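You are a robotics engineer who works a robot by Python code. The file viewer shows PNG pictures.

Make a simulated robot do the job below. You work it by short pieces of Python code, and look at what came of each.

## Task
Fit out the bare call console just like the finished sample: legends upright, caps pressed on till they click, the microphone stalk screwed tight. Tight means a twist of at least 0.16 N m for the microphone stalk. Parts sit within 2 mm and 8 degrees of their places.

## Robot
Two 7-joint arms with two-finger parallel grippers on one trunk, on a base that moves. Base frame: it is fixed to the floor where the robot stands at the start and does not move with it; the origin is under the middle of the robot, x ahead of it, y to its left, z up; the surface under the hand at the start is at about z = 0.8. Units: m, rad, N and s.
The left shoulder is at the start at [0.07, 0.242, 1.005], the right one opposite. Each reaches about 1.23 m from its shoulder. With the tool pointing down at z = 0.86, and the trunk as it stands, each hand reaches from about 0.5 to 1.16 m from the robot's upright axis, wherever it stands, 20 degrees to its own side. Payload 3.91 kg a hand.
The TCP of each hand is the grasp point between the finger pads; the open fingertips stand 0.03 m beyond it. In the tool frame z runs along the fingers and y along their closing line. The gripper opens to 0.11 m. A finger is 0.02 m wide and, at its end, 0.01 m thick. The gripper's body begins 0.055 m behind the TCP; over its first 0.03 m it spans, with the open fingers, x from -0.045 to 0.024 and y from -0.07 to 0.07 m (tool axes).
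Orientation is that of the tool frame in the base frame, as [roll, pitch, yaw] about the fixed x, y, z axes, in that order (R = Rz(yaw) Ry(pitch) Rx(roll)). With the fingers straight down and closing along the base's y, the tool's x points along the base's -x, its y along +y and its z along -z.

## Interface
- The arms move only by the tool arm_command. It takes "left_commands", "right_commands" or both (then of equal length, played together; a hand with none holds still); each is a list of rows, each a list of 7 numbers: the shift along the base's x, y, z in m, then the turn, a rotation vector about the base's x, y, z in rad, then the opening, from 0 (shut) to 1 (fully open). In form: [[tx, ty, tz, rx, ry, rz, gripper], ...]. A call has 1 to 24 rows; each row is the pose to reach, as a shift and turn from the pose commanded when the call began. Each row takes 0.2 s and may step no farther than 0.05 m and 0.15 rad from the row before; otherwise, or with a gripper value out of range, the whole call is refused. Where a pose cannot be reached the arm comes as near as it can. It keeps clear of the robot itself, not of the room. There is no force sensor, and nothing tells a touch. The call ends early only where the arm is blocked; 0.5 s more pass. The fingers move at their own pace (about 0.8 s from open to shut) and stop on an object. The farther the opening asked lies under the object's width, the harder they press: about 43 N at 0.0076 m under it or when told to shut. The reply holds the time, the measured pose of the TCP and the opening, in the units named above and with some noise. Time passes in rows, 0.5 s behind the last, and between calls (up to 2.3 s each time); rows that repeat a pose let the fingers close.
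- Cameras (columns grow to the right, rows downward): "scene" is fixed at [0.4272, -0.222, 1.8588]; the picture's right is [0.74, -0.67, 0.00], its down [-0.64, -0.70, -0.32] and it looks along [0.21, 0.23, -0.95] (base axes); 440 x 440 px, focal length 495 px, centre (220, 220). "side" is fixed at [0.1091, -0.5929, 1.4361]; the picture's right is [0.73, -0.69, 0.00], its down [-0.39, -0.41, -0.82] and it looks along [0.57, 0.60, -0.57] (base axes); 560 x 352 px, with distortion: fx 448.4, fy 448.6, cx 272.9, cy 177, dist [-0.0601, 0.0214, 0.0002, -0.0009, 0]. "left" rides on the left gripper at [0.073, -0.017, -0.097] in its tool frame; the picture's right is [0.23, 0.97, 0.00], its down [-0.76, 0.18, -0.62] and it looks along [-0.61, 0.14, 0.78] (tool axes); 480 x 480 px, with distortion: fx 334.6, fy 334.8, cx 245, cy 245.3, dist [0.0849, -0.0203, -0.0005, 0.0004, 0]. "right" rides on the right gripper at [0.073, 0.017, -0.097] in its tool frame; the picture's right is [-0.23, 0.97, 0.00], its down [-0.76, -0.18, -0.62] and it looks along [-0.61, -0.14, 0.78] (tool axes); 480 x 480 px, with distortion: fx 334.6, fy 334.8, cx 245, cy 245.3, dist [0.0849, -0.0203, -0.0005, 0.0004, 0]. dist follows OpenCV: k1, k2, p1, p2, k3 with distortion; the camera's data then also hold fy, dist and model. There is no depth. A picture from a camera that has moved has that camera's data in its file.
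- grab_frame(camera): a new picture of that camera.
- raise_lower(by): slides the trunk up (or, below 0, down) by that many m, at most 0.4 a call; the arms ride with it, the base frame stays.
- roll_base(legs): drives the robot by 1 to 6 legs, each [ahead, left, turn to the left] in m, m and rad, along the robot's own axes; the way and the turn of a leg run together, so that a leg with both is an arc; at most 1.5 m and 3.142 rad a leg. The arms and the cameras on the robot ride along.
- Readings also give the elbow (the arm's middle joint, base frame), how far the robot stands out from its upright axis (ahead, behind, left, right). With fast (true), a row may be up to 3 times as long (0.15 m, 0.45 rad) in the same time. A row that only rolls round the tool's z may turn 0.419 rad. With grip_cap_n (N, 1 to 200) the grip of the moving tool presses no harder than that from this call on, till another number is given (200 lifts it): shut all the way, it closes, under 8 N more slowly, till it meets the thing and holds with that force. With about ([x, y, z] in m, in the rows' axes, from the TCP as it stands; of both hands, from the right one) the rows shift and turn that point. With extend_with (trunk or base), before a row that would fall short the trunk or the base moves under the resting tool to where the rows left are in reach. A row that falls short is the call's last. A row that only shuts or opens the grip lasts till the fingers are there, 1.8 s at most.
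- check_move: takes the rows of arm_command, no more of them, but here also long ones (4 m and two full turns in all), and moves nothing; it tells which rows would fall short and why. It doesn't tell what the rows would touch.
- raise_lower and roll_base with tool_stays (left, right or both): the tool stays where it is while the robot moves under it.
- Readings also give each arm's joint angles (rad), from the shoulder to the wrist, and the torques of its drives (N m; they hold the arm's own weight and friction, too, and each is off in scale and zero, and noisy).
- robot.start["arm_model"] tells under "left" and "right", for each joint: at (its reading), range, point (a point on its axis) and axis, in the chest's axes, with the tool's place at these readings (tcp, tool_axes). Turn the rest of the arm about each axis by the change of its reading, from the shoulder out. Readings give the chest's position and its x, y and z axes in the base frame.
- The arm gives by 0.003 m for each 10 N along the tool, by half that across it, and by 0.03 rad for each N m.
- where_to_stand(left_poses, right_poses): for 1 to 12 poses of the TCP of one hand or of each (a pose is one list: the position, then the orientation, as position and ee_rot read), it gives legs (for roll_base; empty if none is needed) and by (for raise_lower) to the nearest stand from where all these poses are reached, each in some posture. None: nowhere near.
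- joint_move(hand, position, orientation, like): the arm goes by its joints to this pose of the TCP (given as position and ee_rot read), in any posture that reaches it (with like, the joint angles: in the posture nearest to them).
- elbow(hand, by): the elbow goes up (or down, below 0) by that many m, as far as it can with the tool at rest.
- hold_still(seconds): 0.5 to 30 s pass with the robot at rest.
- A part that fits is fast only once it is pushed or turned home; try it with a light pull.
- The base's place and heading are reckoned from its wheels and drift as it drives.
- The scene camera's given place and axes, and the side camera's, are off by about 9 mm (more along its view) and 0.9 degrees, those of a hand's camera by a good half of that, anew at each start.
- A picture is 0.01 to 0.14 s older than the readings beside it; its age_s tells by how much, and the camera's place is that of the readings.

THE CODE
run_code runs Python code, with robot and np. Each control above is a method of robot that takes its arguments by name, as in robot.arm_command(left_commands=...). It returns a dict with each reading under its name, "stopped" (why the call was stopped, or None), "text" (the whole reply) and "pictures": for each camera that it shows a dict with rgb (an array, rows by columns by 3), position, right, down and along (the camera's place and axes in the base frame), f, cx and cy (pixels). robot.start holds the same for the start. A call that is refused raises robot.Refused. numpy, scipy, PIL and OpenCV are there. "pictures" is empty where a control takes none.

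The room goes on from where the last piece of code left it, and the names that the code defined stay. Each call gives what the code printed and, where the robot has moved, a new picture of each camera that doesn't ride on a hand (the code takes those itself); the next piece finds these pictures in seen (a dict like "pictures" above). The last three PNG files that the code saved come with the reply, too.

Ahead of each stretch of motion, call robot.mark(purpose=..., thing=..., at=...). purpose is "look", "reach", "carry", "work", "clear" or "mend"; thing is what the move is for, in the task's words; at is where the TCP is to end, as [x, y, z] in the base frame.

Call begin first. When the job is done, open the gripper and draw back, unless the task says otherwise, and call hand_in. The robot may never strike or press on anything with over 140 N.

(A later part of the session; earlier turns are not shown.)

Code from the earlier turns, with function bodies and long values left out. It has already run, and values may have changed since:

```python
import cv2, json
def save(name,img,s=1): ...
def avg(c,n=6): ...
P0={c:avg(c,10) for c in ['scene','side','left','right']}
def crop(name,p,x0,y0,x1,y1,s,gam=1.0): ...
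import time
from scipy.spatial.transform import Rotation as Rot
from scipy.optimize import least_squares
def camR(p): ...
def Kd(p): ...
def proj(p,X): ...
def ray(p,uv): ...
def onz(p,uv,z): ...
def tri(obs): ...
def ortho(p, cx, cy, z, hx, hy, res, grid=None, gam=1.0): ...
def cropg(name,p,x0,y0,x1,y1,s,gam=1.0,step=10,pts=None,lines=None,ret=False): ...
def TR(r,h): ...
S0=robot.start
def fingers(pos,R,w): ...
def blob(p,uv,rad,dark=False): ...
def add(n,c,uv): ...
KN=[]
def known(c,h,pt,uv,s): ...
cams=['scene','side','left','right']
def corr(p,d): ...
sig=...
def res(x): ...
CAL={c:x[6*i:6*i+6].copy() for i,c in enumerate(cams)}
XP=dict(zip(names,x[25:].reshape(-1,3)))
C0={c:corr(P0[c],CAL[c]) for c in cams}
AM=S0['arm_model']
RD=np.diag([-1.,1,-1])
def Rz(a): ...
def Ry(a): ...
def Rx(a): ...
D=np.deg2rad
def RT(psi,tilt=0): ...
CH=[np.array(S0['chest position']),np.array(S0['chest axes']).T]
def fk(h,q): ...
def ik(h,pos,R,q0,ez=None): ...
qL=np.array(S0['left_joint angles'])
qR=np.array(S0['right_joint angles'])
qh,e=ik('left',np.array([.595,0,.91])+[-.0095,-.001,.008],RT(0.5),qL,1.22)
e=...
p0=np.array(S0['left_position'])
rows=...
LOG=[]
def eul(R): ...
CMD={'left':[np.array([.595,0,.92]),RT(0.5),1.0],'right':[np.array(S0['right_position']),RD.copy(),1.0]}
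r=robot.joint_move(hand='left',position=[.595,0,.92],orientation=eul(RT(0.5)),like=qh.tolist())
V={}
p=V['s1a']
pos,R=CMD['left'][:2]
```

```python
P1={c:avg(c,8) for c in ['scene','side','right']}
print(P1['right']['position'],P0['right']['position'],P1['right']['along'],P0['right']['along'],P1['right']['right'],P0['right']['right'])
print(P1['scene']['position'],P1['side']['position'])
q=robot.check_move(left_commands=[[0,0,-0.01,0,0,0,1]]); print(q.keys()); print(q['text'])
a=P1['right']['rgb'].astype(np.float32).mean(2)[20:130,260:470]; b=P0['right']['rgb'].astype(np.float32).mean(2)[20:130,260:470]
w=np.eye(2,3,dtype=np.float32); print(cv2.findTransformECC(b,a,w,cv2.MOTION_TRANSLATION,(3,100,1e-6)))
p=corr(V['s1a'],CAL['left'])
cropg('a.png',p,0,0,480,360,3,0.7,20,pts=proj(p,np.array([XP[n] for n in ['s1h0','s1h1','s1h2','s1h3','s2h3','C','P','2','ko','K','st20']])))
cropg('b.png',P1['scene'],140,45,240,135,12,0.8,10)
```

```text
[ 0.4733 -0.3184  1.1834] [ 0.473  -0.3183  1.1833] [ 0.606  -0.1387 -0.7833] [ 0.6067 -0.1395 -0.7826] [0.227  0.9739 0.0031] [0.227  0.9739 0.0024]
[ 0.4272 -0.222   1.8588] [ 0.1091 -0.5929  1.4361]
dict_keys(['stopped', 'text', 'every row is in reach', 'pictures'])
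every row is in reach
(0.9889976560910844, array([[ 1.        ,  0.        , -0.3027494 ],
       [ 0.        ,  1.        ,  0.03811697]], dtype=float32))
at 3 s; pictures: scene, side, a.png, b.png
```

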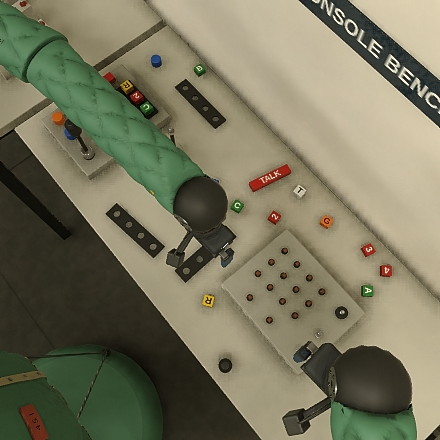

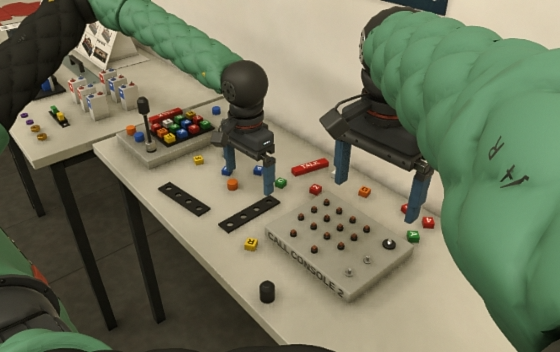

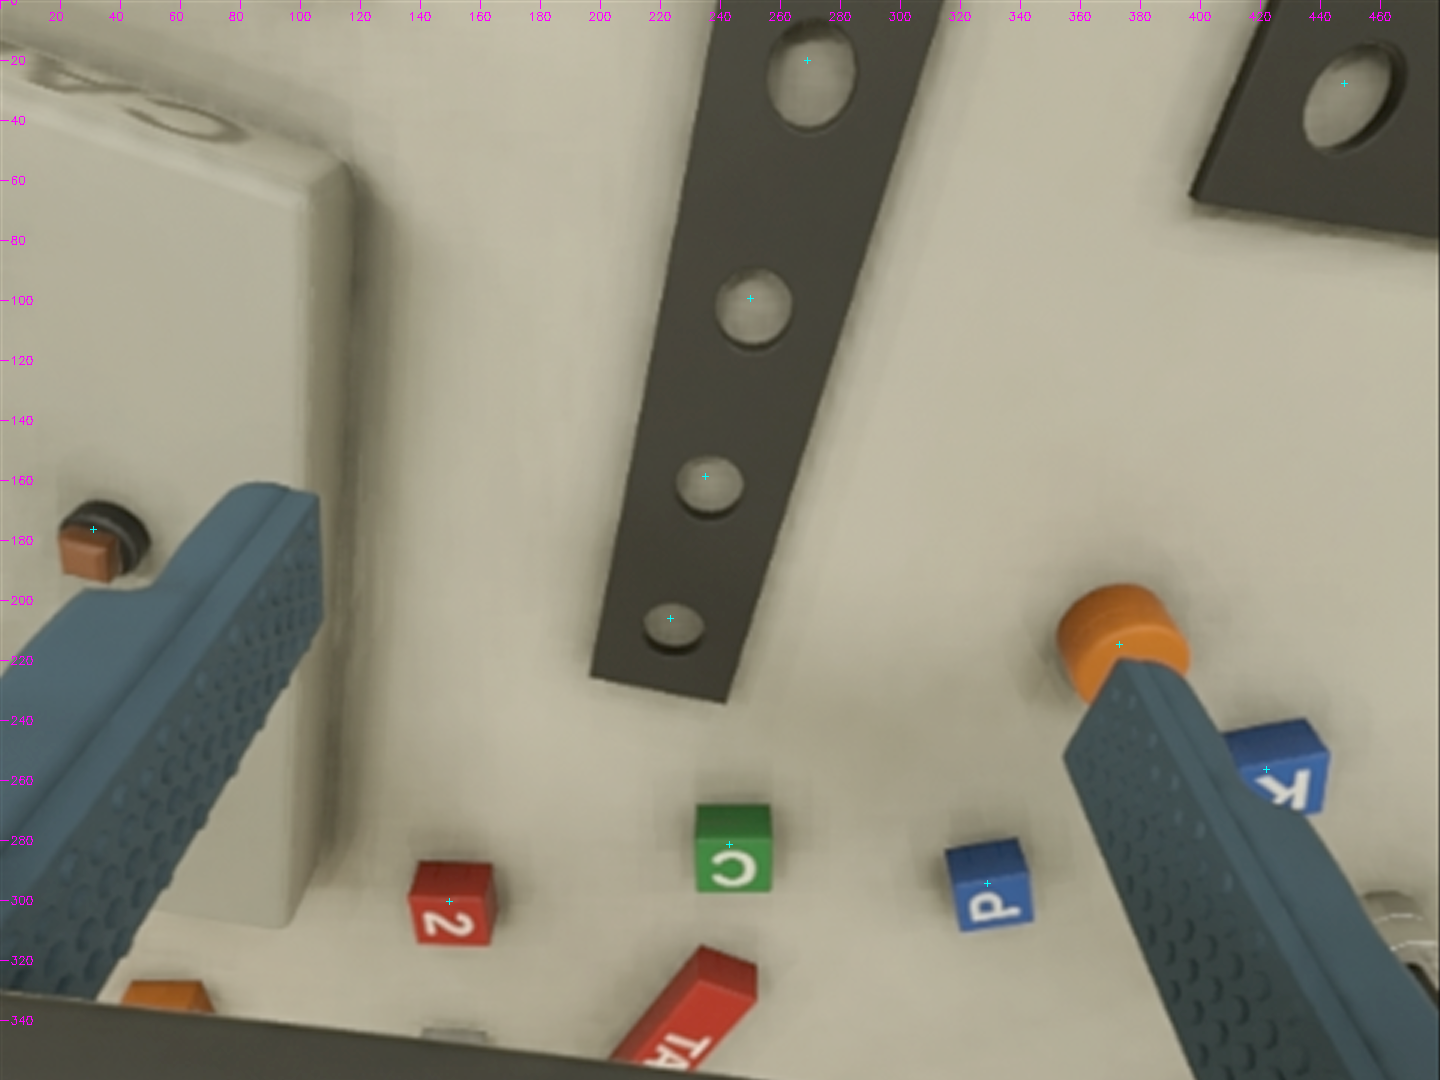

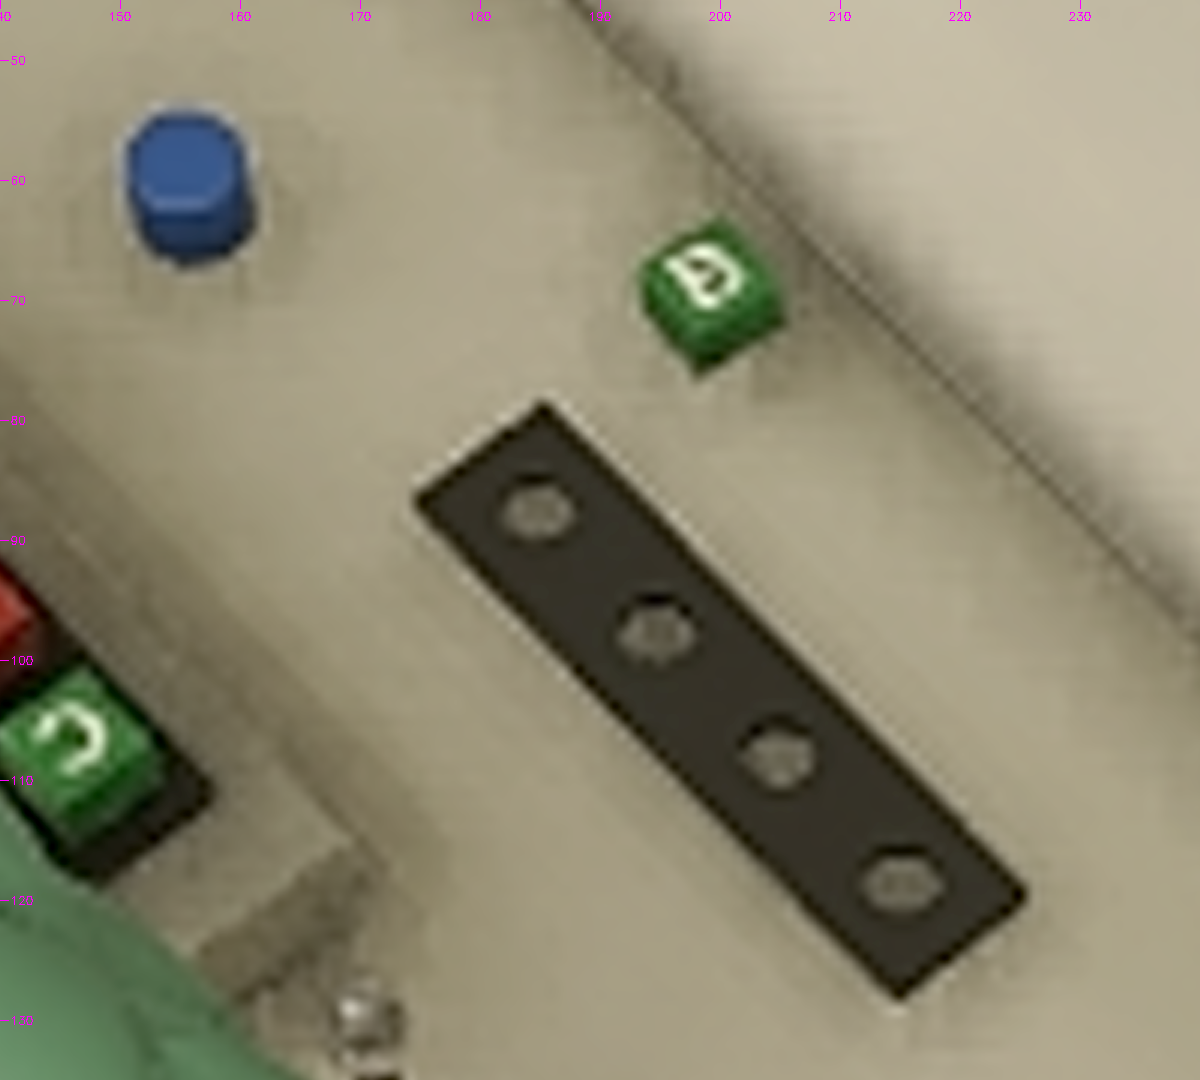

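```python
src=r'''
from scipy.ndimage import map_coordinates, gaussian_filter1d
PR={}; PRI={}
def setp(n,v,s=None):
    PR[n]=np.atleast_1d(np.array(v,float)).copy()
    if s is not None: PRI[n]=(PR[n].copy(),np.broadcast_to(np.array(s,float),PR[n].shape).copy())
_a=np.arange(32)*2*np.pi/32; CIRC=np.c_[np.cos(_a),np.sin(_a)]
SQ=np.array([[1,1],[-1,1],[-1,-1],[1,-1]])*0.5
def ring(xy,z): return np.c_[xy,np.full(len(xy),z)]
def box(a,b,z0,z1,a2=None,b2=None,c=(0,0)):
    return np.vstack([ring(SQ*[a,b]+c,z0),ring(SQ*[a if a2 is None else a2,b if b2 is None else b2]+c,z1)])
def cyl(rz,c=(0,0)): return np.vstack([ring(CIRC*r+c,z) for r,z in rz])
def stemxy(P,i,j):
    pt=P['pitch'][0]
    if i<3: return np.array([(1-i)*pt,(1.5-j)*pt])
    t=P['tst']; return np.array([t[0],t[1]+(0.5-j)*t[2]])
def local(P,n):
    "primitives in the object's frame: (name, kind, vertices)"
    if len(n)==1:
        a,t,h=P['cap']; return [(n,'c',box(a,a,0,h,t,t))]
    if n=='TALK':
        L,W,H=P['bar']; return [(n,'c',box(W,L,0,H))]
    if n in('s1','s2','s3'):
        L,W,T,rh=P['strip']; o=[(n,'f',box(W,L,0,T))]
        for j in range(4): o.append((n+'h%d'%j,'h',cyl([(rh,0),(rh,T)],(0,(1.5-j)*P['pitch'][0]))))
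        return o
    if n in('ko','kb'):
        r,h,b=P['knob']; return [(n,'c',cyl([(r,0),(r,h-b),(r-b,h)]))]
    if n=='foam':
        r,h,b,rt=P['foamd']; return [(n,'c',cyl([(r,0),(r,h-b),(rt,h)]))]
    if n=='stalk':
        rn,hn,rr,rc,z0,z1,rp,z2=P['stalkd']
        return [('nut','c',cyl([(rn,0),(rn,hn)])),('rod','c',cyl([(rr,hn),(rr,z0)])),('collar','c',cyl([(rc,z0),(rc,z1)])),('peg','c',cyl([(rp,z1),(rp,z2)]))]
    if n=='con':
        rc,hc,a,hs=P['stem']; o=[]
        for i in range(4):
            for j in range(4 if i<3 else 2):
                c=stemxy(P,i,j)
                o.append(('co%d%d'%(i,j),'c',cyl([(rc,0),(rc,hc)],c))); o.append(('st%d%d'%(i,j),'c',box(a,a,hc,hs,c=c)))
        m=P['micd']; o.append(('micb','c',cyl([(m[0],0),(m[0],m[1])],P['mic']))); o.append(('micp','c',cyl([(m[2],m[1]),(m[2],m[3])],P['mic'])))
        m=P['shd']
        for k in('shb','sho'):
            o.append((k+'b','c',cyl([(m[0],0),(m[0],m[1])],P[k]))); o.append((k+'p','c',cyl([(m[2],m[1]),(m[2],m[3])],P[k])))
        return o
def Rz_(a):
    c,s=np.cos(a),np.sin(a); return np.array([[c,-s,0],[s,c,0],[0,0,1.]])
def rv(v): return cv2.Rodrigues(np.asarray(v,float))[0]
def toolpose(P,v):
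    d=P.get('v:'+v['name'])
    if d is None: return v['tp'],v['tR']
    return v['tp']+d[:3],rv(d[3:])@v['tR']
def campose(P,v):
    if v['cam']=='left':
        p,R=toolpose(P,v); d=P['cal:left']
        return p+R@(MT+MR@d[:3]),R@MR@rv(d[3:])
    d=P['cal:'+v['cam']]; return v['p0']+v['R0']@d[:3],v['R0']@rv(d[3:])
def camd(v,P=None):
    p,R=campose(PR if P is None else P,v); q=dict(v); q['position']=p; q['right'],q['down'],q['along']=R.T; return q
def fproj(v,cp,X):
    Xc=(X-cp[0])@cp[1]; K,d=v['K'],v['d']
    x=Xc[:,0]/Xc[:,2]; y=Xc[:,1]/Xc[:,2]; r2=x*x+y*y; rad=1+d[0]*r2+d[1]*r2*r2
    return np.c_[K[0,0]*(x*rad+2*d[2]*x*y+d[3]*(r2+2*x*x))+K[0,2],K[1,1]*(y*rad+d[2]*(r2+2*y*y)+2*d[3]*x*y)+K[1,2]]
def objpose(P,key,v):
    "key: name (on the table), name@h (in the hand), name@c (on the console)"
    if key=='con':
        q=P['con']; return np.array([q[0],q[1],P['zt'][0]+P['hcon'][0]]),Rz_(q[2])
    q=P[key]
    if '@h' in key:
        p,R=toolpose(P,v); return p+R@q[:3],R@rv(q[3:])@HR[key]
    if '@c' in key:
        p,R=objpose(P,'con',v); return p+R@q[:3],R@rv(q[3:])
    return np.array([q[0],q[1],P['zt'][0]]),Rz_(q[2] if len(q)>2 else 0)
HR={}
def verts(P,key,v,cache=None):
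    n=key.split('@')[0]
    if cache is not None and n in cache: L=cache[n]
    else:
        L=np.vstack([a[2] for a in local(P,n)])
        if cache is not None: cache[n]=L
    p,R=objpose(P,key,v); return p+L@R.T
def mkview(name,p,cam,objs,r=None,skip=(),occ=(),sig=(.0007,.002)):
    v=dict(p); v.update(name=name,cam=cam,objs=list(objs),skip=set(skip),occ=list(occ),p0=np.array(p['position']),R0=camR(p))
    v['K'],v['d']=Kd(p); v['f32']=p['rgb'].astype(np.float32)
    if cam=='left':
        v['tp'],v['tR']=TR(r,'left'); v['w']=r['left_grip_width']; v['r']=r
        setp('v:'+name,np.zeros(6),[sig[0]]*3+[sig[1]]*3)
    VW[name]=v; return v
VW={}
def finger_prims(w):
    o=[]
    for s in(1,-1):
        o.append(box(.0205,.0105,0.0,.0302,c=(0,s*(w/2+.005))))
        o.append(box(.024,.019,-.06,.008,.021,c=(0,s*(w/2+.009))))
    return o
def sdist(poly,pts):
    e=np.roll(poly,-1,0)-poly; n=np.c_[e[:,1],-e[:,0]]; n/=np.maximum(np.linalg.norm(n,axis=1,keepdims=True),1e-9)
    n*=np.sign(((poly-poly.mean(0))*n).sum(1))[:,None]
    return (pts@n.T-(poly*n).sum(1)).max(1)
def hull(uv): return cv2.convexHull(uv.astype(np.float32),returnPoints=False).ravel()
def samp(uv,idx,sp):
    a=idx; b=np.roll(idx,-1); L=np.linalg.norm(uv[b]-uv[a],axis=1); cs=np.r_[0,np.cumsum(L)]
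    s=np.arange(sp/2,cs[-1],sp); k=np.minimum(np.searchsorted(cs,s,side='right')-1,len(L)-1); t=(s-cs[k])/np.maximum(L[k],1e-9)
    ok=np.ones(len(s),bool)
    if len(idx)<=8: ok=(t*L[k]>1.2)&((1-t)*L[k]>1.2)
    return a[k][ok],b[k][ok],t[ok]
def assoc(v,W=2.5,sp=2.0,gmin=10):
    P=PR; cp=campose(P,v); H,Wd=v['rgb'].shape[:2]; pr=[]
    for key in v['objs']+v['occ']:
        X=verts(P,key,v); o=0
        for nm,kind,L in local(P,key.split('@')[0]):
            Xi=X[o:o+len(L)]; Xc=(Xi-cp[0])@cp[1]
            if Xc[:,2].min()>0.02 and np.abs(Xc[:,:2]/Xc[:,2:]).max()<1.5:
                uv=fproj(v,cp,Xi); pr.append(dict(key=key,nm=nm,kind=kind,o=o,X=Xi,uv=uv,h=hull(uv),z=Xi[:,2].max()))
            o+=len(L)
    fing=[]
    if v['cam']=='left':
        p,R=toolpose(P,v)
        for F in finger_prims(v['w']):
            Xc=(p+F@R.T-cp[0])@cp[1]; n=Xc[:,:2]/Xc[:,2:]; fing.append(n[hull(n*100)])
    out={}
    for A in pr:
        if A['key'] not in v['objs'] or A['nm'] in v['skip'] or A['nm'][:2]+'*' in v['skip']: continue
        uv=A['uv']
        if A['kind']=='h':
            I=[];J=[];T=[]
            for r0,r1 in((np.arange(32),np.arange(32,64)),(np.arange(32,64),np.arange(32))):
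                i,j,t=samp(uv,r0,sp); q=uv[i]*(1-t[:,None])+uv[j]*t[:,None]; ok=sdist(uv[r1],q)<0
                if '@c' in A['key']: ok[:]=False
                I.append(i[ok]);J.append(j[ok]);T.append(t[ok])
            i,j,t=map(np.concatenate,(I,J,T))
        else: i,j,t=samp(uv,A['h'],sp)
        if len(i)==0: continue
        X=A['X'][i]*(1-t[:,None])+A['X'][j]*t[:,None]; q=fproj(v,cp,X)
        tg=fproj(v,cp,X+(A['X'][j]-A['X'][i])*0.01)-q; tg/=np.maximum(np.linalg.norm(tg,axis=1,keepdims=True),1e-12)
        n=np.c_[tg[:,1],-tg[:,0]]; n*=np.sign(((q-uv.mean(0))*n).sum(1))[:,None]
        ok=(q[:,0]>4)&(q[:,0]<Wd-5)&(q[:,1]>4)&(q[:,1]<H-5)
        for B in pr:
            if B is A or B['kind']=='h' or (A['kind']=='h' and B['key']==A['key']): continue
            if B['z']>A['z']-1e-4 : ok&=sdist(B['uv'][B['h']],q)>1.8
        if v['cam']=='left':
            Xc=(X-cp[0])@cp[1]; nn=Xc[:,:2]/Xc[:,2:]
            for F in fing: ok&=sdist(F,nn)>2.5/335
            ok&=q[:,1]<326+q[:,0]*0.131
        for m in v.get('mask',[]): ok&=sdist(np.array(m,float),q)>0
        if A['nm'][:2]=='st' and A['nm']!='stalk': ok&=~((i<4)&(j<4))
        i,j,t,q,n,tg=[a[ok] for a in(i,j,t,q,n,tg)]
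        if len(i)==0: continue
        s=np.arange(-W-1.5,W+1.51,0.25); prof=0
        for dt in(-0.7,0,0.7):
            pp=q[:,None]+n[:,None]*s[None,:,None]+tg[:,None]*dt
            prof=prof+cv2.remap(v['f32'],pp[...,0].astype(np.float32),pp[...,1].astype(np.float32),cv2.INTER_CUBIC,borderMode=cv2.BORDER_REPLICATE)/3
        g=gaussian_filter1d(prof,2.0,axis=1,order=1)*4
        Y=g@[.299,.587,.114]; G=np.sqrt(Y**2+0.15*((g-Y[...,None])**2).sum(2))
        Gw=G*np.exp(-0.5*(s/(1.3*W))**2); Gw[:,np.abs(s)>W]=0
        k=Gw.argmax(1); ar=np.arange(len(k))
        for _ in range(3): k=np.clip(k+np.where(G[ar,np.minimum(k+1,len(s)-1)]>G[ar,k],1,np.where(G[ar,k-1]>G[ar,k],-1,0)),1,len(s)-2)
        a,b,c=G[ar,k-1],G[ar,k],G[ar,k+1]; ok=(b>=a)&(b>=c)&(b>gmin)
        off=s[k]+0.25*0.5*(a-c)/np.minimum(a-2*b+c,-1e-6)
        m=q+n*off[:,None]; sg=-1. if A['kind']=='h' else 1.
        d=out.setdefault(A['key'],[[],[],[],[],[],[]])
        for L,a in zip(d,(i+A['o'],j+A['o'],t,n*sg,m,np.clip(b/30,0.3,1))): L.append(a[ok])
    v['as']={k:[np.concatenate(a) for a in d] for k,d in out.items()}
def vres(P,v,cache,det=False):
    cp=campose(P,v); r={}; eb=P['eb:'+v['cam']][0]
    for key,(i,j,t,n,m,w) in v['as'].items():
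        if len(i)==0: continue
        X=verts(P,key,v,cache); q=fproj(v,cp,X[i]*(1-t[:,None])+X[j]*t[:,None])
        e=((q-m)*n).sum(1)+eb
        r[key]=e if det else e*w/v.get('s',0.5)
    if det: return r
    return np.concatenate(list(r.values())) if r else np.zeros(0)
EXTRA=[]
def deps(v,f):
    if f[:2]=='v:': return f[2:]==v['name']
    if f[:4]=='cal:' or f[:3]=='eb:': return f.split(':')[1]==v['cam']
    if f in OBJK(): return f in v['objs'] or (f=='con' and any('@c' in k for k in v['objs']))
    return True
def OBJK(): return {k for v in VW.values() for k in v['objs']}
def fit(vn,free,Ws=(3,2,1.5),it=3,extra=False,verbose=True):
    vs=[VW[n] for n in vn]; free=[f for f in free if f in PR]
    sl={}; o=0
    for f in free: sl[f]=slice(o,o+len(PR[f])); o+=len(PR[f])
    for W in Ws:
        for v in vs: assoc(v,W if v['cam']=='left' else min(W,2))
        for _ in range(it):
            Hs=np.zeros((o,o)); gs=np.zeros(o); base={}
            def acc(fun,fs,rob):
                r0=fun(base)
                if len(r0)==0: return
                J=np.zeros((len(r0),o))
                for f in fs:
                    shape=not(f[:2]=='v:' or f[:4]=='cal:' or f in ok_)
                    for k in range(len(PR[f])):
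                        PR[f][k]+=1e-6; J[:,sl[f].start+k]=(fun({} if shape else base)-r0)/1e-6; PR[f][k]-=1e-6
                w=1/(1+(r0/rob)**2); Hs.__iadd__(J.T@(J*w[:,None])); gs.__iadd__(J.T@(r0*w))
            ok_=OBJK()
            for v in vs: acc(lambda c:vres(PR,v,c),[f for f in free if deps(v,f)],max(1.0,W*0.6))
            if extra:
                for e,fs in EXTRA: acc(lambda c:e(PR),[f for f in free if f in fs],3)
            for f in free:
                m,s=PRI.get(f,(PR[f],np.full(len(PR[f]),0.05))); ii=np.arange(sl[f].start,sl[f].stop)
                Hs[ii,ii]+=1/s**2; gs[ii]+=(PR[f]-m)/s**2
            dx=-np.linalg.solve(Hs,gs)
            for f in free: PR[f]+=dx[sl[f]]
    sd=np.sqrt(np.diag(np.linalg.inv(Hs))); SD={f:sd[sl[f]] for f in free}
    if verbose:
        for v in vs:
            d=vres(PR,v,{},True); print(v['name'],' '.join('%s:%d/%.2f'%(k,len(e),np.median(np.abs(e))*1.48) for k,e in d.items()))
    return SD
def show(name,vn,box_=None,s=3,gam=0.75,pts=False,ret=False):
    v=VW[vn]; cp=campose(PR,v); L=[]
    for key in v['objs']+v['occ']:
        X=verts(PR,key,v); o=0
        for nm,kind,Lc in local(PR,key.split('@')[0]):
            Xi=X[o:o+len(Lc)]; o+=len(Lc); Xc=(Xi-cp[0])@cp[1]
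            if Xc[:,2].min()<0.02 or np.abs(Xc[:,:2]/Xc[:,2:]).max()>1.5: continue
            h=np.arange(32,64) if kind=='h' else hull(fproj(v,cp,Xi)); h=np.r_[h,h[0]]
            Xd=np.vstack([np.linspace(Xi[a],Xi[b],8) for a,b in zip(h[:-1],h[1:])]); L.append(fproj(v,cp,Xd))
    H,W=v['rgb'].shape[:2]
    if box_ is None: box_=(0,0,W,min(H,380) if v['cam']=='left' else H)
    pp=np.vstack([a[4] for a in v['as'].values()]) if pts else None
    return cropg(name,v,*box_,s,gam,20,lines=L,pts=pp,ret=ret)
'''
open('fitlib.py','w').write(src); exec(src)
MT=np.array([0.073,-0.017,-0.097]); M=np.array([[0.2256,-0.7615,-0.6078],[0.9742,0.1778,0.1394],[0.002,-0.6235,0.782]]); U,_,Vt=np.linalg.svd(M); MR=U@Vt
for c in cams:
    setp('cal:'+c,np.zeros(6),sig[c]); PR['cal:'+c]=CAL[c].copy(); setp('eb:'+c,0,0.15)
setp('zt',0.798,0.01); setp('hcon',0.028,0.005); setp('pitch',0.038,0.0003)
setp('cap',[.022,.021,.013],.002); setp('bar',[.104,.022,.013],.003); setp('strip',[.152,.036,.003,.007],[.002,.002,.001,.002])
setp('knob',[.012,.016,.001],[.002,.003,.0005]); setp('foamd',[.014,.034,.007,.008],.004)
setp('stalkd',[.012,.018,.004,.007,.094,.102,.003,.109],.002)
setp('stem',[.006,.005,.0075,.011],.002); setp('tst',[-.0855,0,.0608],.002)
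setp('con',[.6745,-.173,D(-3.1)],[.01,.01,.05])
def tocon(X): return (np.array(X[:2])-PR['con'][:2])@Rz(PR['con'][2])[:2,:2]
for k in ['mic','shb','sho']: setp(k,tocon(XP[k]),.003); print(k,PR[k])
setp('micd',[.013,.003,.004,.012],.003); setp('shd',[.007,.002,.003,.012],.003)
TH={'T':3,'G':8,'3':-13,'4':135,'A':45,'2':100,'C':13,'P':120,'K':30,'F':165,'R':125,'B':-8,'TALK':76}
for n,t in TH.items(): setp(n,[XP[n][0],XP[n][1],D(t)],[.01,.01,.3])
for n in['ko','kb','foam']: setp(n,XP[n][:2],.01)
setp('stalk',XP['stalktop'][:2],.01)
for n,t in [('s1',90.5),('s2',4.1),('s3',-2.7)]:
    setp(n,list(np.mean([XP[n+'h%d'%i] for i in range(4)],0)[:2])+[D(t)],[.01,.01,.1])
allcaps=list('TG34A2CPKFRB')
sk=['micp','shbb','shbp','shob','shop']
mkview('sc0',P0['scene'],'scene',[c for c in allcaps if c not in 'B']+['TALK','s1','s2','ko','kb','foam','con'],skip=sk+['st*'])
mkview('sc1',P1['scene'],'scene',['B','s3'])
mkview('sd0',P0['side'],'side',[c for c in allcaps if c not in 'T3']+['TALK','s1','s2','s3','ko','kb','foam','con'],skip=sk)
mkview('r0',P0['right'],'right',['A','4','3','con'],skip=sk+['co02','st02','co12','st12','co01','st01','co00','st00'])
mkview('l0',P0['left'],'left',['T','2','P','TALK','s3','kb','B'],r=S0)
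mkview('s1a',V['s1a'],'left',['2','C','P','K','TALK','s1','s2','ko','con'],r=V['s1a']['r'],skip=sk)
FP=np.array([(1,-.055,.03),(-1,-.055,.03),(1,.055,.03),(-1,.055,.03)]); FU=np.array([(106.3,165.3),(107.7,206),(373.5,219.7),(354.3,252)])
setp('fw',0.0095,0.001)
def e_f(P):
    v=VW['l0']; p,R=toolpose(P,v); return ((fproj(v,campose(P,v),p+(FP*[P['fw'][0],1,1])@R.T)-FU)/0.7).ravel()
def e_k(P):
    return np.concatenate([(fproj(VW[n],campose(P,VW[n]),X[None])[0]-uv)/s for c,X,uv,s in KN if c!='left' for n in [{'scene':'sc0','side':'sd0','right':'r0'}[c]]])
EXTRA[:]=[(e_f,{'cal:left','fw'}),(e_k,{'cal:scene','cal:side','cal:right'})]
OBJ=allcaps+['TALK','s1','s2','s3','ko','kb','foam','con']
DIM=['zt','hcon','pitch','cap','bar','strip','knob','foamd','stem','tst','mic','micd','fw']
CALK=['cal:'+c for c in cams]+['eb:'+c for c in cams]
t0=time.time()
SD=fit(list(VW),OBJ+DIM+CALK+['v:l0','v:s1a'],Ws=(4,3,2,1.5),it=2,extra=True)
print(time.time()-t0)
def pp(keys,SD={}):
    for k in keys: print(k,(PR[k]*1000).round(2),'+-',(SD[k]*1000).round(2) if k in SD else '')
pp(OBJ+DIM+CALK+['v:l0','v:s1a'],SD)
show('a.png','s1a'); show('b.png','sc0',(90,40,410,390),4.5); show('c.png','sd0',(140,90,450,320),5)
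```

```text
mic [ 0.03863534 -0.11418114]
shb [-0.0277834 -0.1146597]
sho [-0.07697131 -0.11403746]
sc0 T:12/0.40 G:15/0.59 3:13/0.09 4:15/0.28 A:16/0.26 2:13/0.08 C:13/0.18 P:14/0.17 K:13/0.31 F:14/0.17 R:14/0.67 TALK:46/0.27 s1:120/0.07 s2:116/0.11 ko:20/0.22 kb:19/0.09 foam:22/0.08 con:21/0.07
sc1 B:12/0.25 s3:96/0.07
sd0 G:13/0.14 4:15/0.22 A:15/0.17 2:13/0.16 C:13/0.16 P:11/0.10 K:10/0.10 F:10/0.58 R:15/0.74 B:7/0.32 TALK:39/0.19 s1:95/0.09 s2:84/0.07 s3:59/0.08 ko:19/0.16 kb:15/0.17 foam:32/0.05 con:94/0.07
r0 A:26/0.10 4:24/0.12 3:24/0.10 con:172/0.10
l0 T:31/0.13 2:38/0.09 P:28/0.19 TALK:108/0.25 s3:206/0.09 kb:41/0.06 B:17/0.11
s1a 2:45/0.14 C:46/0.26 P:46/0.13 K:19/0.10 TALK:50/0.15 s1:386/0.10 s2:110/0.11 ko:40/0.07 con:19/0.04
14.595005512237549
T [847.03 -41.08 103.09] +- [ 0.77  0.61 22.45]
G [ 838.14 -132.82  192.22] +- [ 0.86  0.72 68.3 ]
3 [ 856.77 -239.33 -293.7 ] +- [ 0.89  0.69 35.57]
4 [ 849.21 -296.07 2291.79] +- [ 0.89  0.71 31.82]
A [ 787.38 -297.35  752.45] +- [ 0.77  0.65 28.25]
2 [ 762.06  -45.65 1748.83] +- [ 0.63  0.5  11.11]
C [720.09  30.33 239.5 ] +- [ 0.6   0.5  13.84]
P [ 717.29  107.38 2055.  ] +- [ 0.64  0.57 11.11]
K [658.87 161.15 483.96] +- [ 0.63  0.69 32.92]
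F [ 634.97  251.74 2818.01] +- [ 0.83  0.92 59.4 ]
R [ 527.35  -81.13 2150.31] +- [ 0.65  0.63 61.91]
B [ 902.9   353.16 -144.53] +- [ 1.11  1.02 37.48]
TALK [ 822.51   28.14 1295.74] +- [0.74 0.56 2.83]
s1 [ 5.95710e+02 -1.20000e-01  1.55739e+03] +- [0.49 0.46 1.79]
s2 [517.49 148.07  77.69] +- [0.58 0.67 2.46]
s3 [841.85 284.88 -42.97] +- [0.91 0.84 1.99]
ko [630.5  104.57] +- [0.57 0.58]
kb [842.   446.45] +- [1.09 1.17]
foam [ 463.35 -200.19] +- [0.58 0.54]
con [ 674.96 -172.49  -58.85] +- [0.51 0.44 2.02]
zt [797.17] +- [0.7]
hcon [30.09] +- [0.28]
pitch [38.07] +- [0.07]
cap [21.4  21.6  14.22] +- [0.21 0.2  0.17]
bar [98.85 19.99 15.64] +- [0.39 0.25 0.37]
strip [152.03  35.94   4.9    7.56] +- [0.31 0.12 0.23 0.05]
knob [12.86 18.26  0.94] +- [0.13 0.63 0.48]
foamd [13.72 35.58  6.55  9.13] +- [0.17 2.4  2.41 1.98]
stem [6.85 5.   9.62 9.76] +- [0.1  2.   0.3  0.39]
tst [-8.40e+01 -3.00e-02  6.01e+01] +- [0.2  0.18 0.25]
mic [  39.01 -114.22] +- [0.35 0.28]
micd [12.92  4.54  4.   12.  ] +- [0.18 0.73 3.   3.  ]
fw [9.27] +- [0.17]
cal:scene [ 3.08  1.39  8.5   0.21  4.39 17.67] +- [2.58 2.2  1.49 2.01 2.42 1.62]
cal:side [  2.43  -1.15  -9.98 -13.54  -5.4    2.15] +- [1.37 0.91 1.55 0.87 1.47 1.13]
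cal:left [ 1.03 -7.73  3.64 -5.13  1.9   2.72] +- [0.35 0.32 0.35 1.97 1.99 1.55]
cal:right [ -6.41  -0.35   3.87 -10.49   6.37   5.62] +- [0.57 0.56 0.77 1.73 2.09 1.64]
eb:scene [-55.95] +- [31.04]
eb:side [-38.57] +- [36.15]
eb:left [-24.65] +- [66.58]
eb:right [-75.05] +- [64.9]
v:l0 [-0.84 -0.33  1.33  0.63  0.68 -0.89] +- [0.58 0.56 0.5  1.56 1.75 1.43]
v:s1a [ 0.46  0.43 -1.32  0.35 -1.29  0.1 ] +- [0.46 0.45 0.46 1.58 1.72 1.42]
at 3 s; pictures: a.png, b.png, c.png
```

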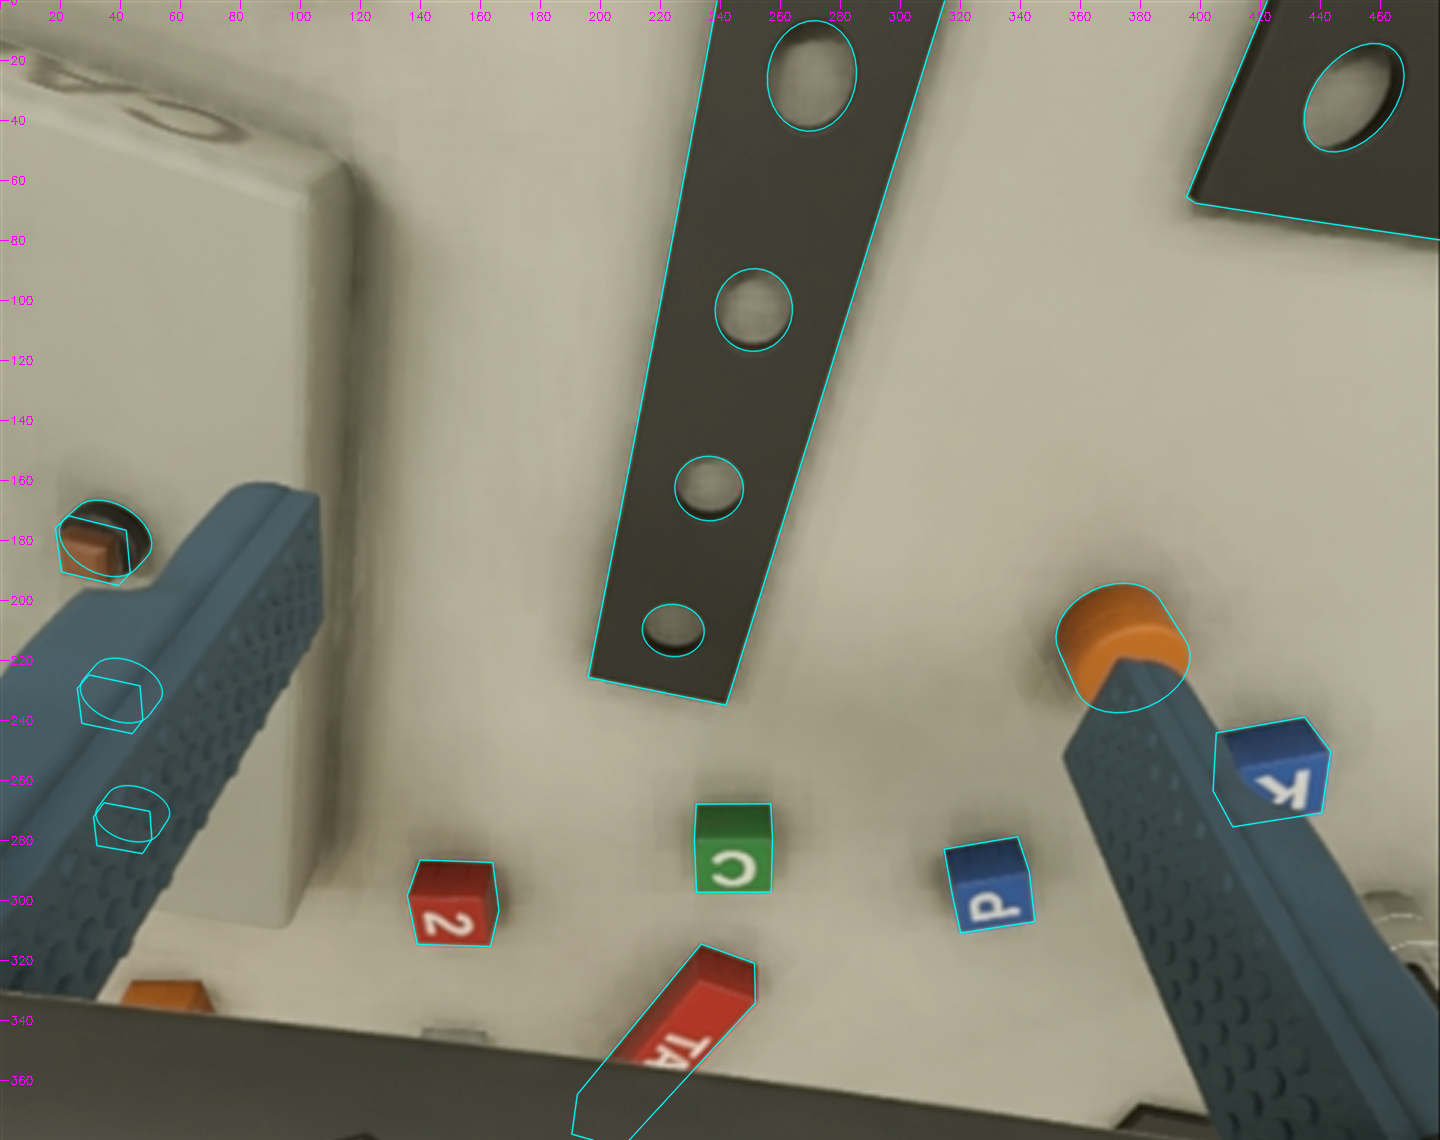

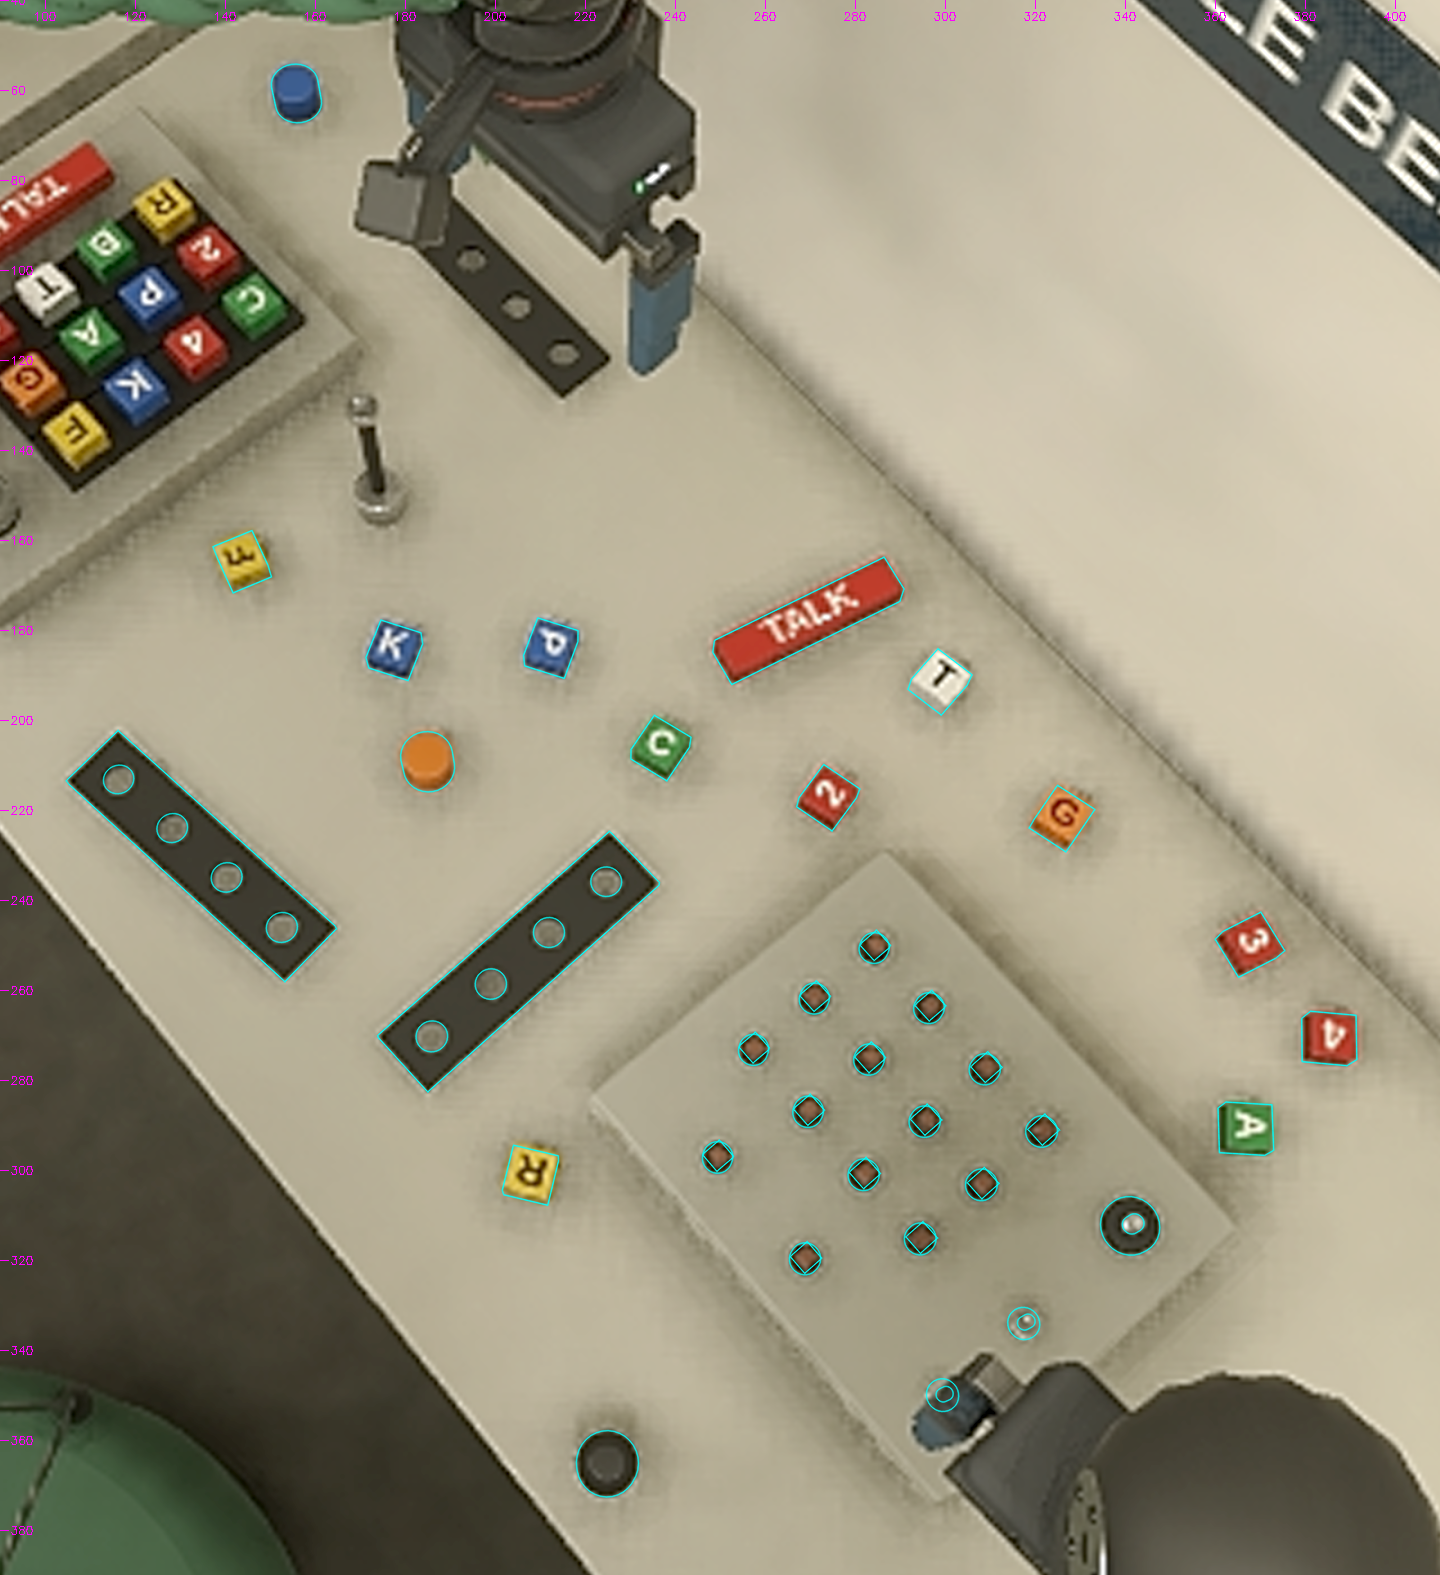

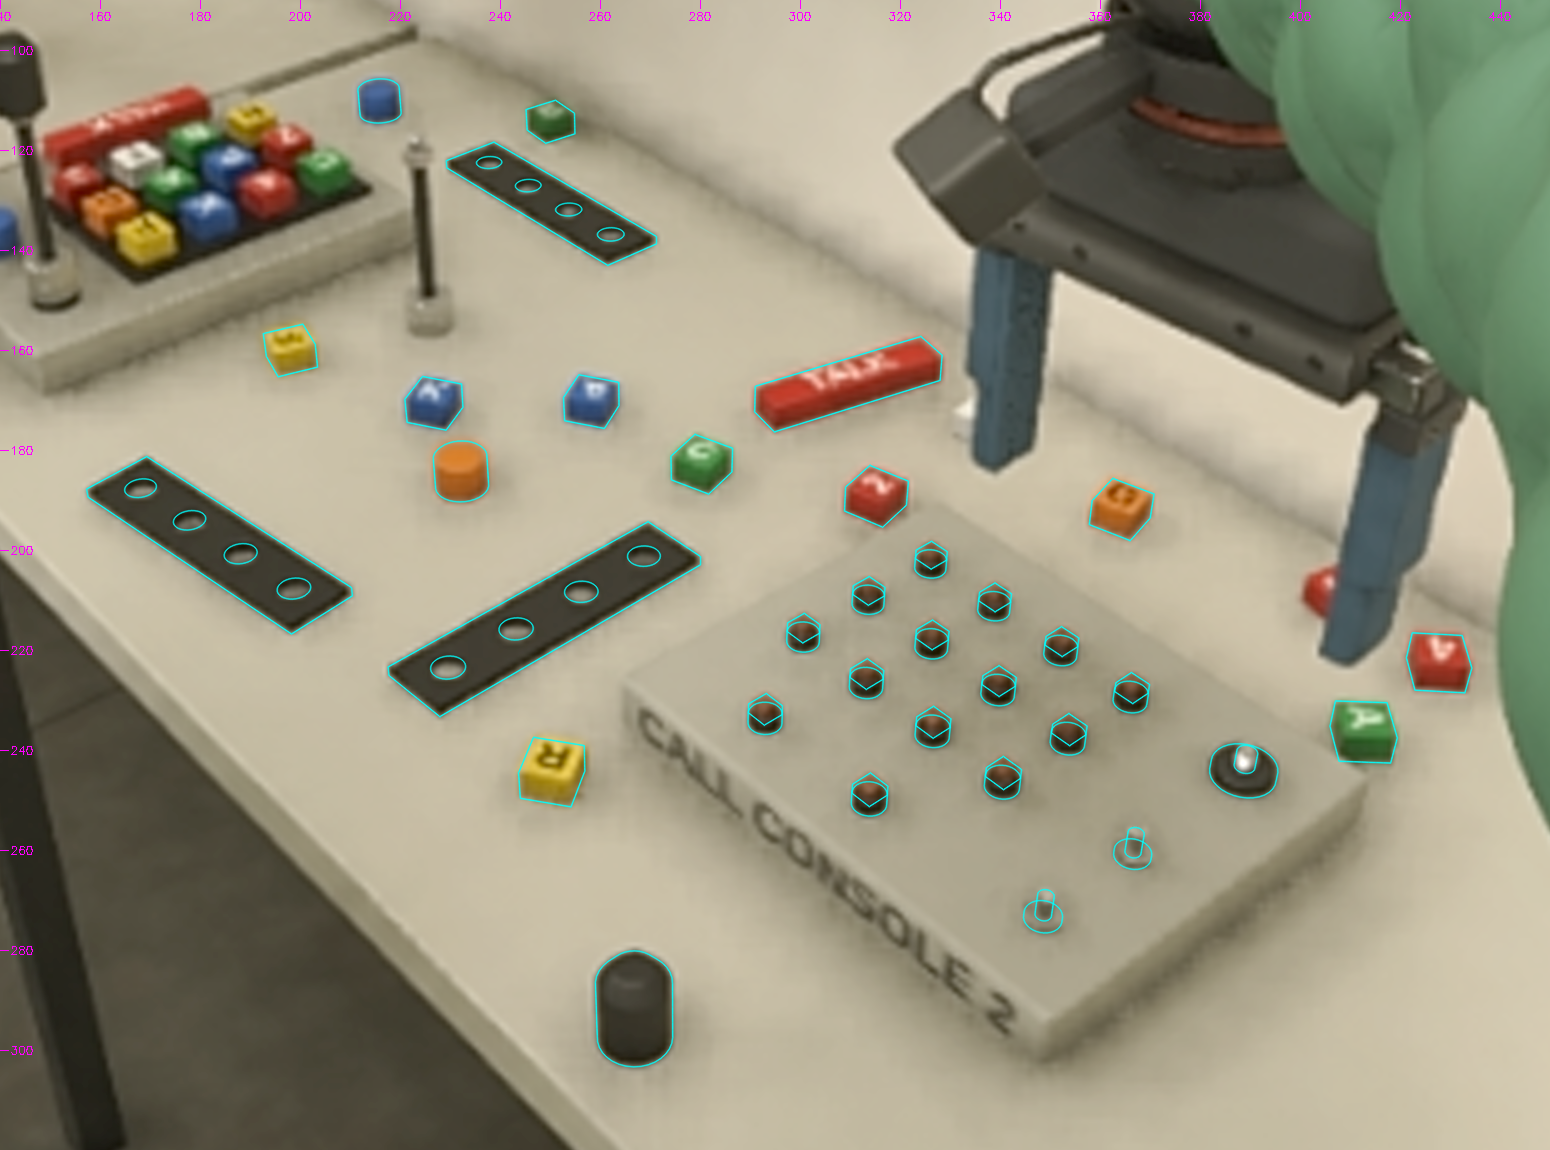

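```python
def toolfromcam(p):
    R=camR(p)@MR.T; return np.array(p['position'])-R@MT,R
for n in['l0','s1a']:
    v=VW[n]; v['tp'],v['tR']=toolfromcam(dict(v,position=v['p0'])); PR['v:'+n][:]=0
PR['stem'][:]=[.0068,.006,.0075,.0115]
SD=fit(list(VW),OBJ+DIM+CALK+['v:l0','v:s1a'],Ws=(3,1.5),it=2,extra=True,verbose=False)
pp(['s1','con','zt','hcon','stem','cal:left','v:l0','v:s1a'],SD)
from scipy.interpolate import CubicSpline
from scipy.spatial.transform import Slerp
def plan(p0,R0,g0,p1,R1,g1,via=(),vmax=0.04,wmax=0.13,n=None,rspan=(0,1),gspan=(0,1),rot=None,nmin=2):
    "rows along a smooth path; via points are rounded corners"
    pts=np.array([p0]+[np.array(v,float) for v in via]+[p1],float)
    for _ in range(4):
        if len(pts)>2:
            new=[pts[0]]
            for k,(a,b) in enumerate(zip(pts[:-1],pts[1:])):
                L=np.linalg.norm(b-a); f=min(0.25,0.03/max(L,1e-9))
                if k>0: new.append(a+(b-a)*f)
                if k<len(pts)-2: new.append(b-(b-a)*f)
            pts=np.array(new+[pts[-1]])
    cs=np.r_[0,np.cumsum(np.linalg.norm(np.diff(pts,axis=0),axis=1))]+np.arange(len(pts))*1e-9
    w=Rot.from_matrix(R1@R0.T).as_rotvec()
    def Rof(u): return rot(u) if rot is not None else Rot.from_rotvec(w*u).as_matrix()@R0
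    def ease(t,a=0.25):
        v=1/(1-a); return np.where(t<a,v*t*t/(2*a),np.where(t>1-a,1-v*(1-t)**2/(2*a),v*(t-a/2)))
    for N in ([n] if n else range(nmin,73)):
        t=np.arange(N+1)/N; s=ease(t,min(0.3,2.5/N))*cs[-1]
        Pp=np.c_[[np.interp(s,cs,pts[:,k]) for k in range(3)]].T
        u=np.clip((t-rspan[0])/(rspan[1]-rspan[0]),0,1); u=ease(u,0.12); Rs=[Rof(a) for a in u]
        ug=np.clip((t-gspan[0])/(gspan[1]-gspan[0]),0,1); G=g0+(g1-g0)*ug
        dp=np.linalg.norm(np.diff(Pp,axis=0),axis=1).max(); dw=max(Rot.from_matrix(b@a.T).magnitude() for a,b in zip(Rs[:-1],Rs[1:]))
        if dp<=vmax and dw<=wmax: break
    return [(Pp[k],Rs[k],float(G[k])) for k in range(1,N+1)]
def torows(h,tr):
    p0,R0,_=CMD[h]; return [[*map(float,p-p0),*map(float,Rot.from_matrix(R@R0.T).as_rotvec()),float(np.clip(g,0,1))] for p,R,g in tr]
def play(tr,trR=None,**kw):
    global LAST
    for k in range(0,len(tr),24):
        a={'left_commands':torows('left',tr[k:k+24])}
        if trR: a['right_commands']=torows('right',trR[k:k+24])
        r=robot.arm_command(**a,**kw); LOG.append(r); LAST=r
        CMD['left']=list(tr[k:k+24][-1])
        if trR: CMD['right']=list(trR[k:k+24][-1])
        if r['stopped']: print('STOPPED',r['stopped']); print(r['text']); raise RuntimeError('stopped')
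    return r
def go(p1,R1=None,w=None,**kw):
    p0,R0,g0=CMD['left']; ak={k:kw.pop(k) for k in['grip_cap_n'] if k in kw}
    return play(plan(p0,R0,g0,np.array(p1,float),R0 if R1 is None else R1,g0 if w is None else w/0.11,**kw),**ak)
def look(name,objs,n=3,skip=(),occ=()):
    p=avg('left',n); v=mkview(name,p,'left',objs,r=LAST,skip=skip,occ=occ,sig=(.0005,.0015))
    v['tp'],v['tR']=toolfromcam(p); v['cmd']=[np.copy(a) for a in CMD['left']]
    pr,Rr=TR(LAST,'left'); c=v['cmd']
    print(name,'t',LAST['t'],'cam-cmd',((v['tp']-c[0])*1e3).round(2),(Rot.from_matrix(v['tR']@c[1].T).as_rotvec()*1e3).round(1),'read-cmd',((pr-c[0])*1e3).round(2),(Rot.from_matrix(Rr@c[1].T).as_rotvec()*1e3).round(1),'w',LAST['left_grip_width'],'elb',LAST['left_elbow'])
    return v
s=PR['s1']; tgt=np.array([s[0],s[1],0.855])
robot.mark(purpose='reach',thing='first black key strip',at=tgt.tolist())
r=go(tgt,RT(np.rad2deg(s[2])-90),0.056,n=5); print(r['text'])
look('s1b',['2','C','P','K','s1','s2','ko','con'],skip=sk)
SD=fit(['s1b'],['v:s1b'],Ws=(5,2)); pp(['v:s1b'],SD); show('a.png','s1b')
```

```text
s1 [ 5.95830e+02 -3.00000e-02  1.55737e+03] +- [0.49 0.46 1.79]
con [ 674.99 -172.34  -59.3 ] +- [0.51 0.44 2.05]
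zt [797.49] +- [0.7]
hcon [29.99] +- [0.28]
stem [6.82 5.   9.58 9.79] +- [0.1  2.   0.26 0.38]
cal:left [ 0.87 -7.78  3.64 -5.34  2.78  2.89] +- [0.35 0.32 0.35 1.98 2.01 1.55]
v:l0 [-0.13  0.25  0.66  1.19 -0.44  0.22] +- [0.58 0.56 0.5  1.56 1.75 1.43]
v:s1a [-0.38 -0.38 -0.75 -0.17 -0.14 -1.03] +- [0.46 0.45 0.46 1.58 1.72 1.43]
t: 4.0
left_position: [0.5936, -0.0011, 0.8545]
left_ee_rot: [-3.141, 0.001, 3.127]
left_grip_width: 0.0559
left_joint angles: [1.937, 0.527, -1.874, 2.126, -1.363, 1.311, -1.632]
left_joint torques: [49.21, -4.6, 16.3, -3.26, 0.25, -0.61, -0.66]
left_elbow: [0.527, 0.4857, 1.1706]
right_position: [0.548, -0.3349, 1.0844]
right_ee_rot: [3.14, -0.001, 3.14]
right_grip_width: 0.1099
right_joint angles: [-0.161, 2.253, 0.468, 2.176, 2.26, -1.379, 0.757]
right_joint torques: [20.85, 33.32, 9.75, -10.36, 0.08, -0.24, -0.3]
right_elbow: [0.1595, -0.6558, 1.3531]
left joints allow a turn about the tool's z of: [1.396, -5.061]
trunk travel left (down, up): [-0.45, 0.49]
robot x, y, heading: [0.002, 0.0026, 0.004]
stands out: [0.649, 0.27, 0.568, 0.754]
chest position: [0.0075, -0.001, 1.0052]
chest axes: [[1.0, 0.0, -0.0075], [0.0, 1.0, 0.0018], [0.0075, -0.0018, 1.0]]
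s1b t 4.0 cam-cmd [-0.86 -0.61  0.51] [ 0.4 -0.1 -2.5] read-cmd [-2.23 -1.07 -0.5 ] [-0.6 -1.  -1.2] w 0.0559 elb [0.527, 0.4857, 1.1706]
s1b C:36/0.12 K:38/0.20 ko:68/0.20
v:s1b [-0.29 -0.1  -0.33 -1.16 -0.97  0.45] +- [0.16 0.15 0.19 0.97 1.18 0.98]
at 4 s; pictures: scene, side, a.png
```

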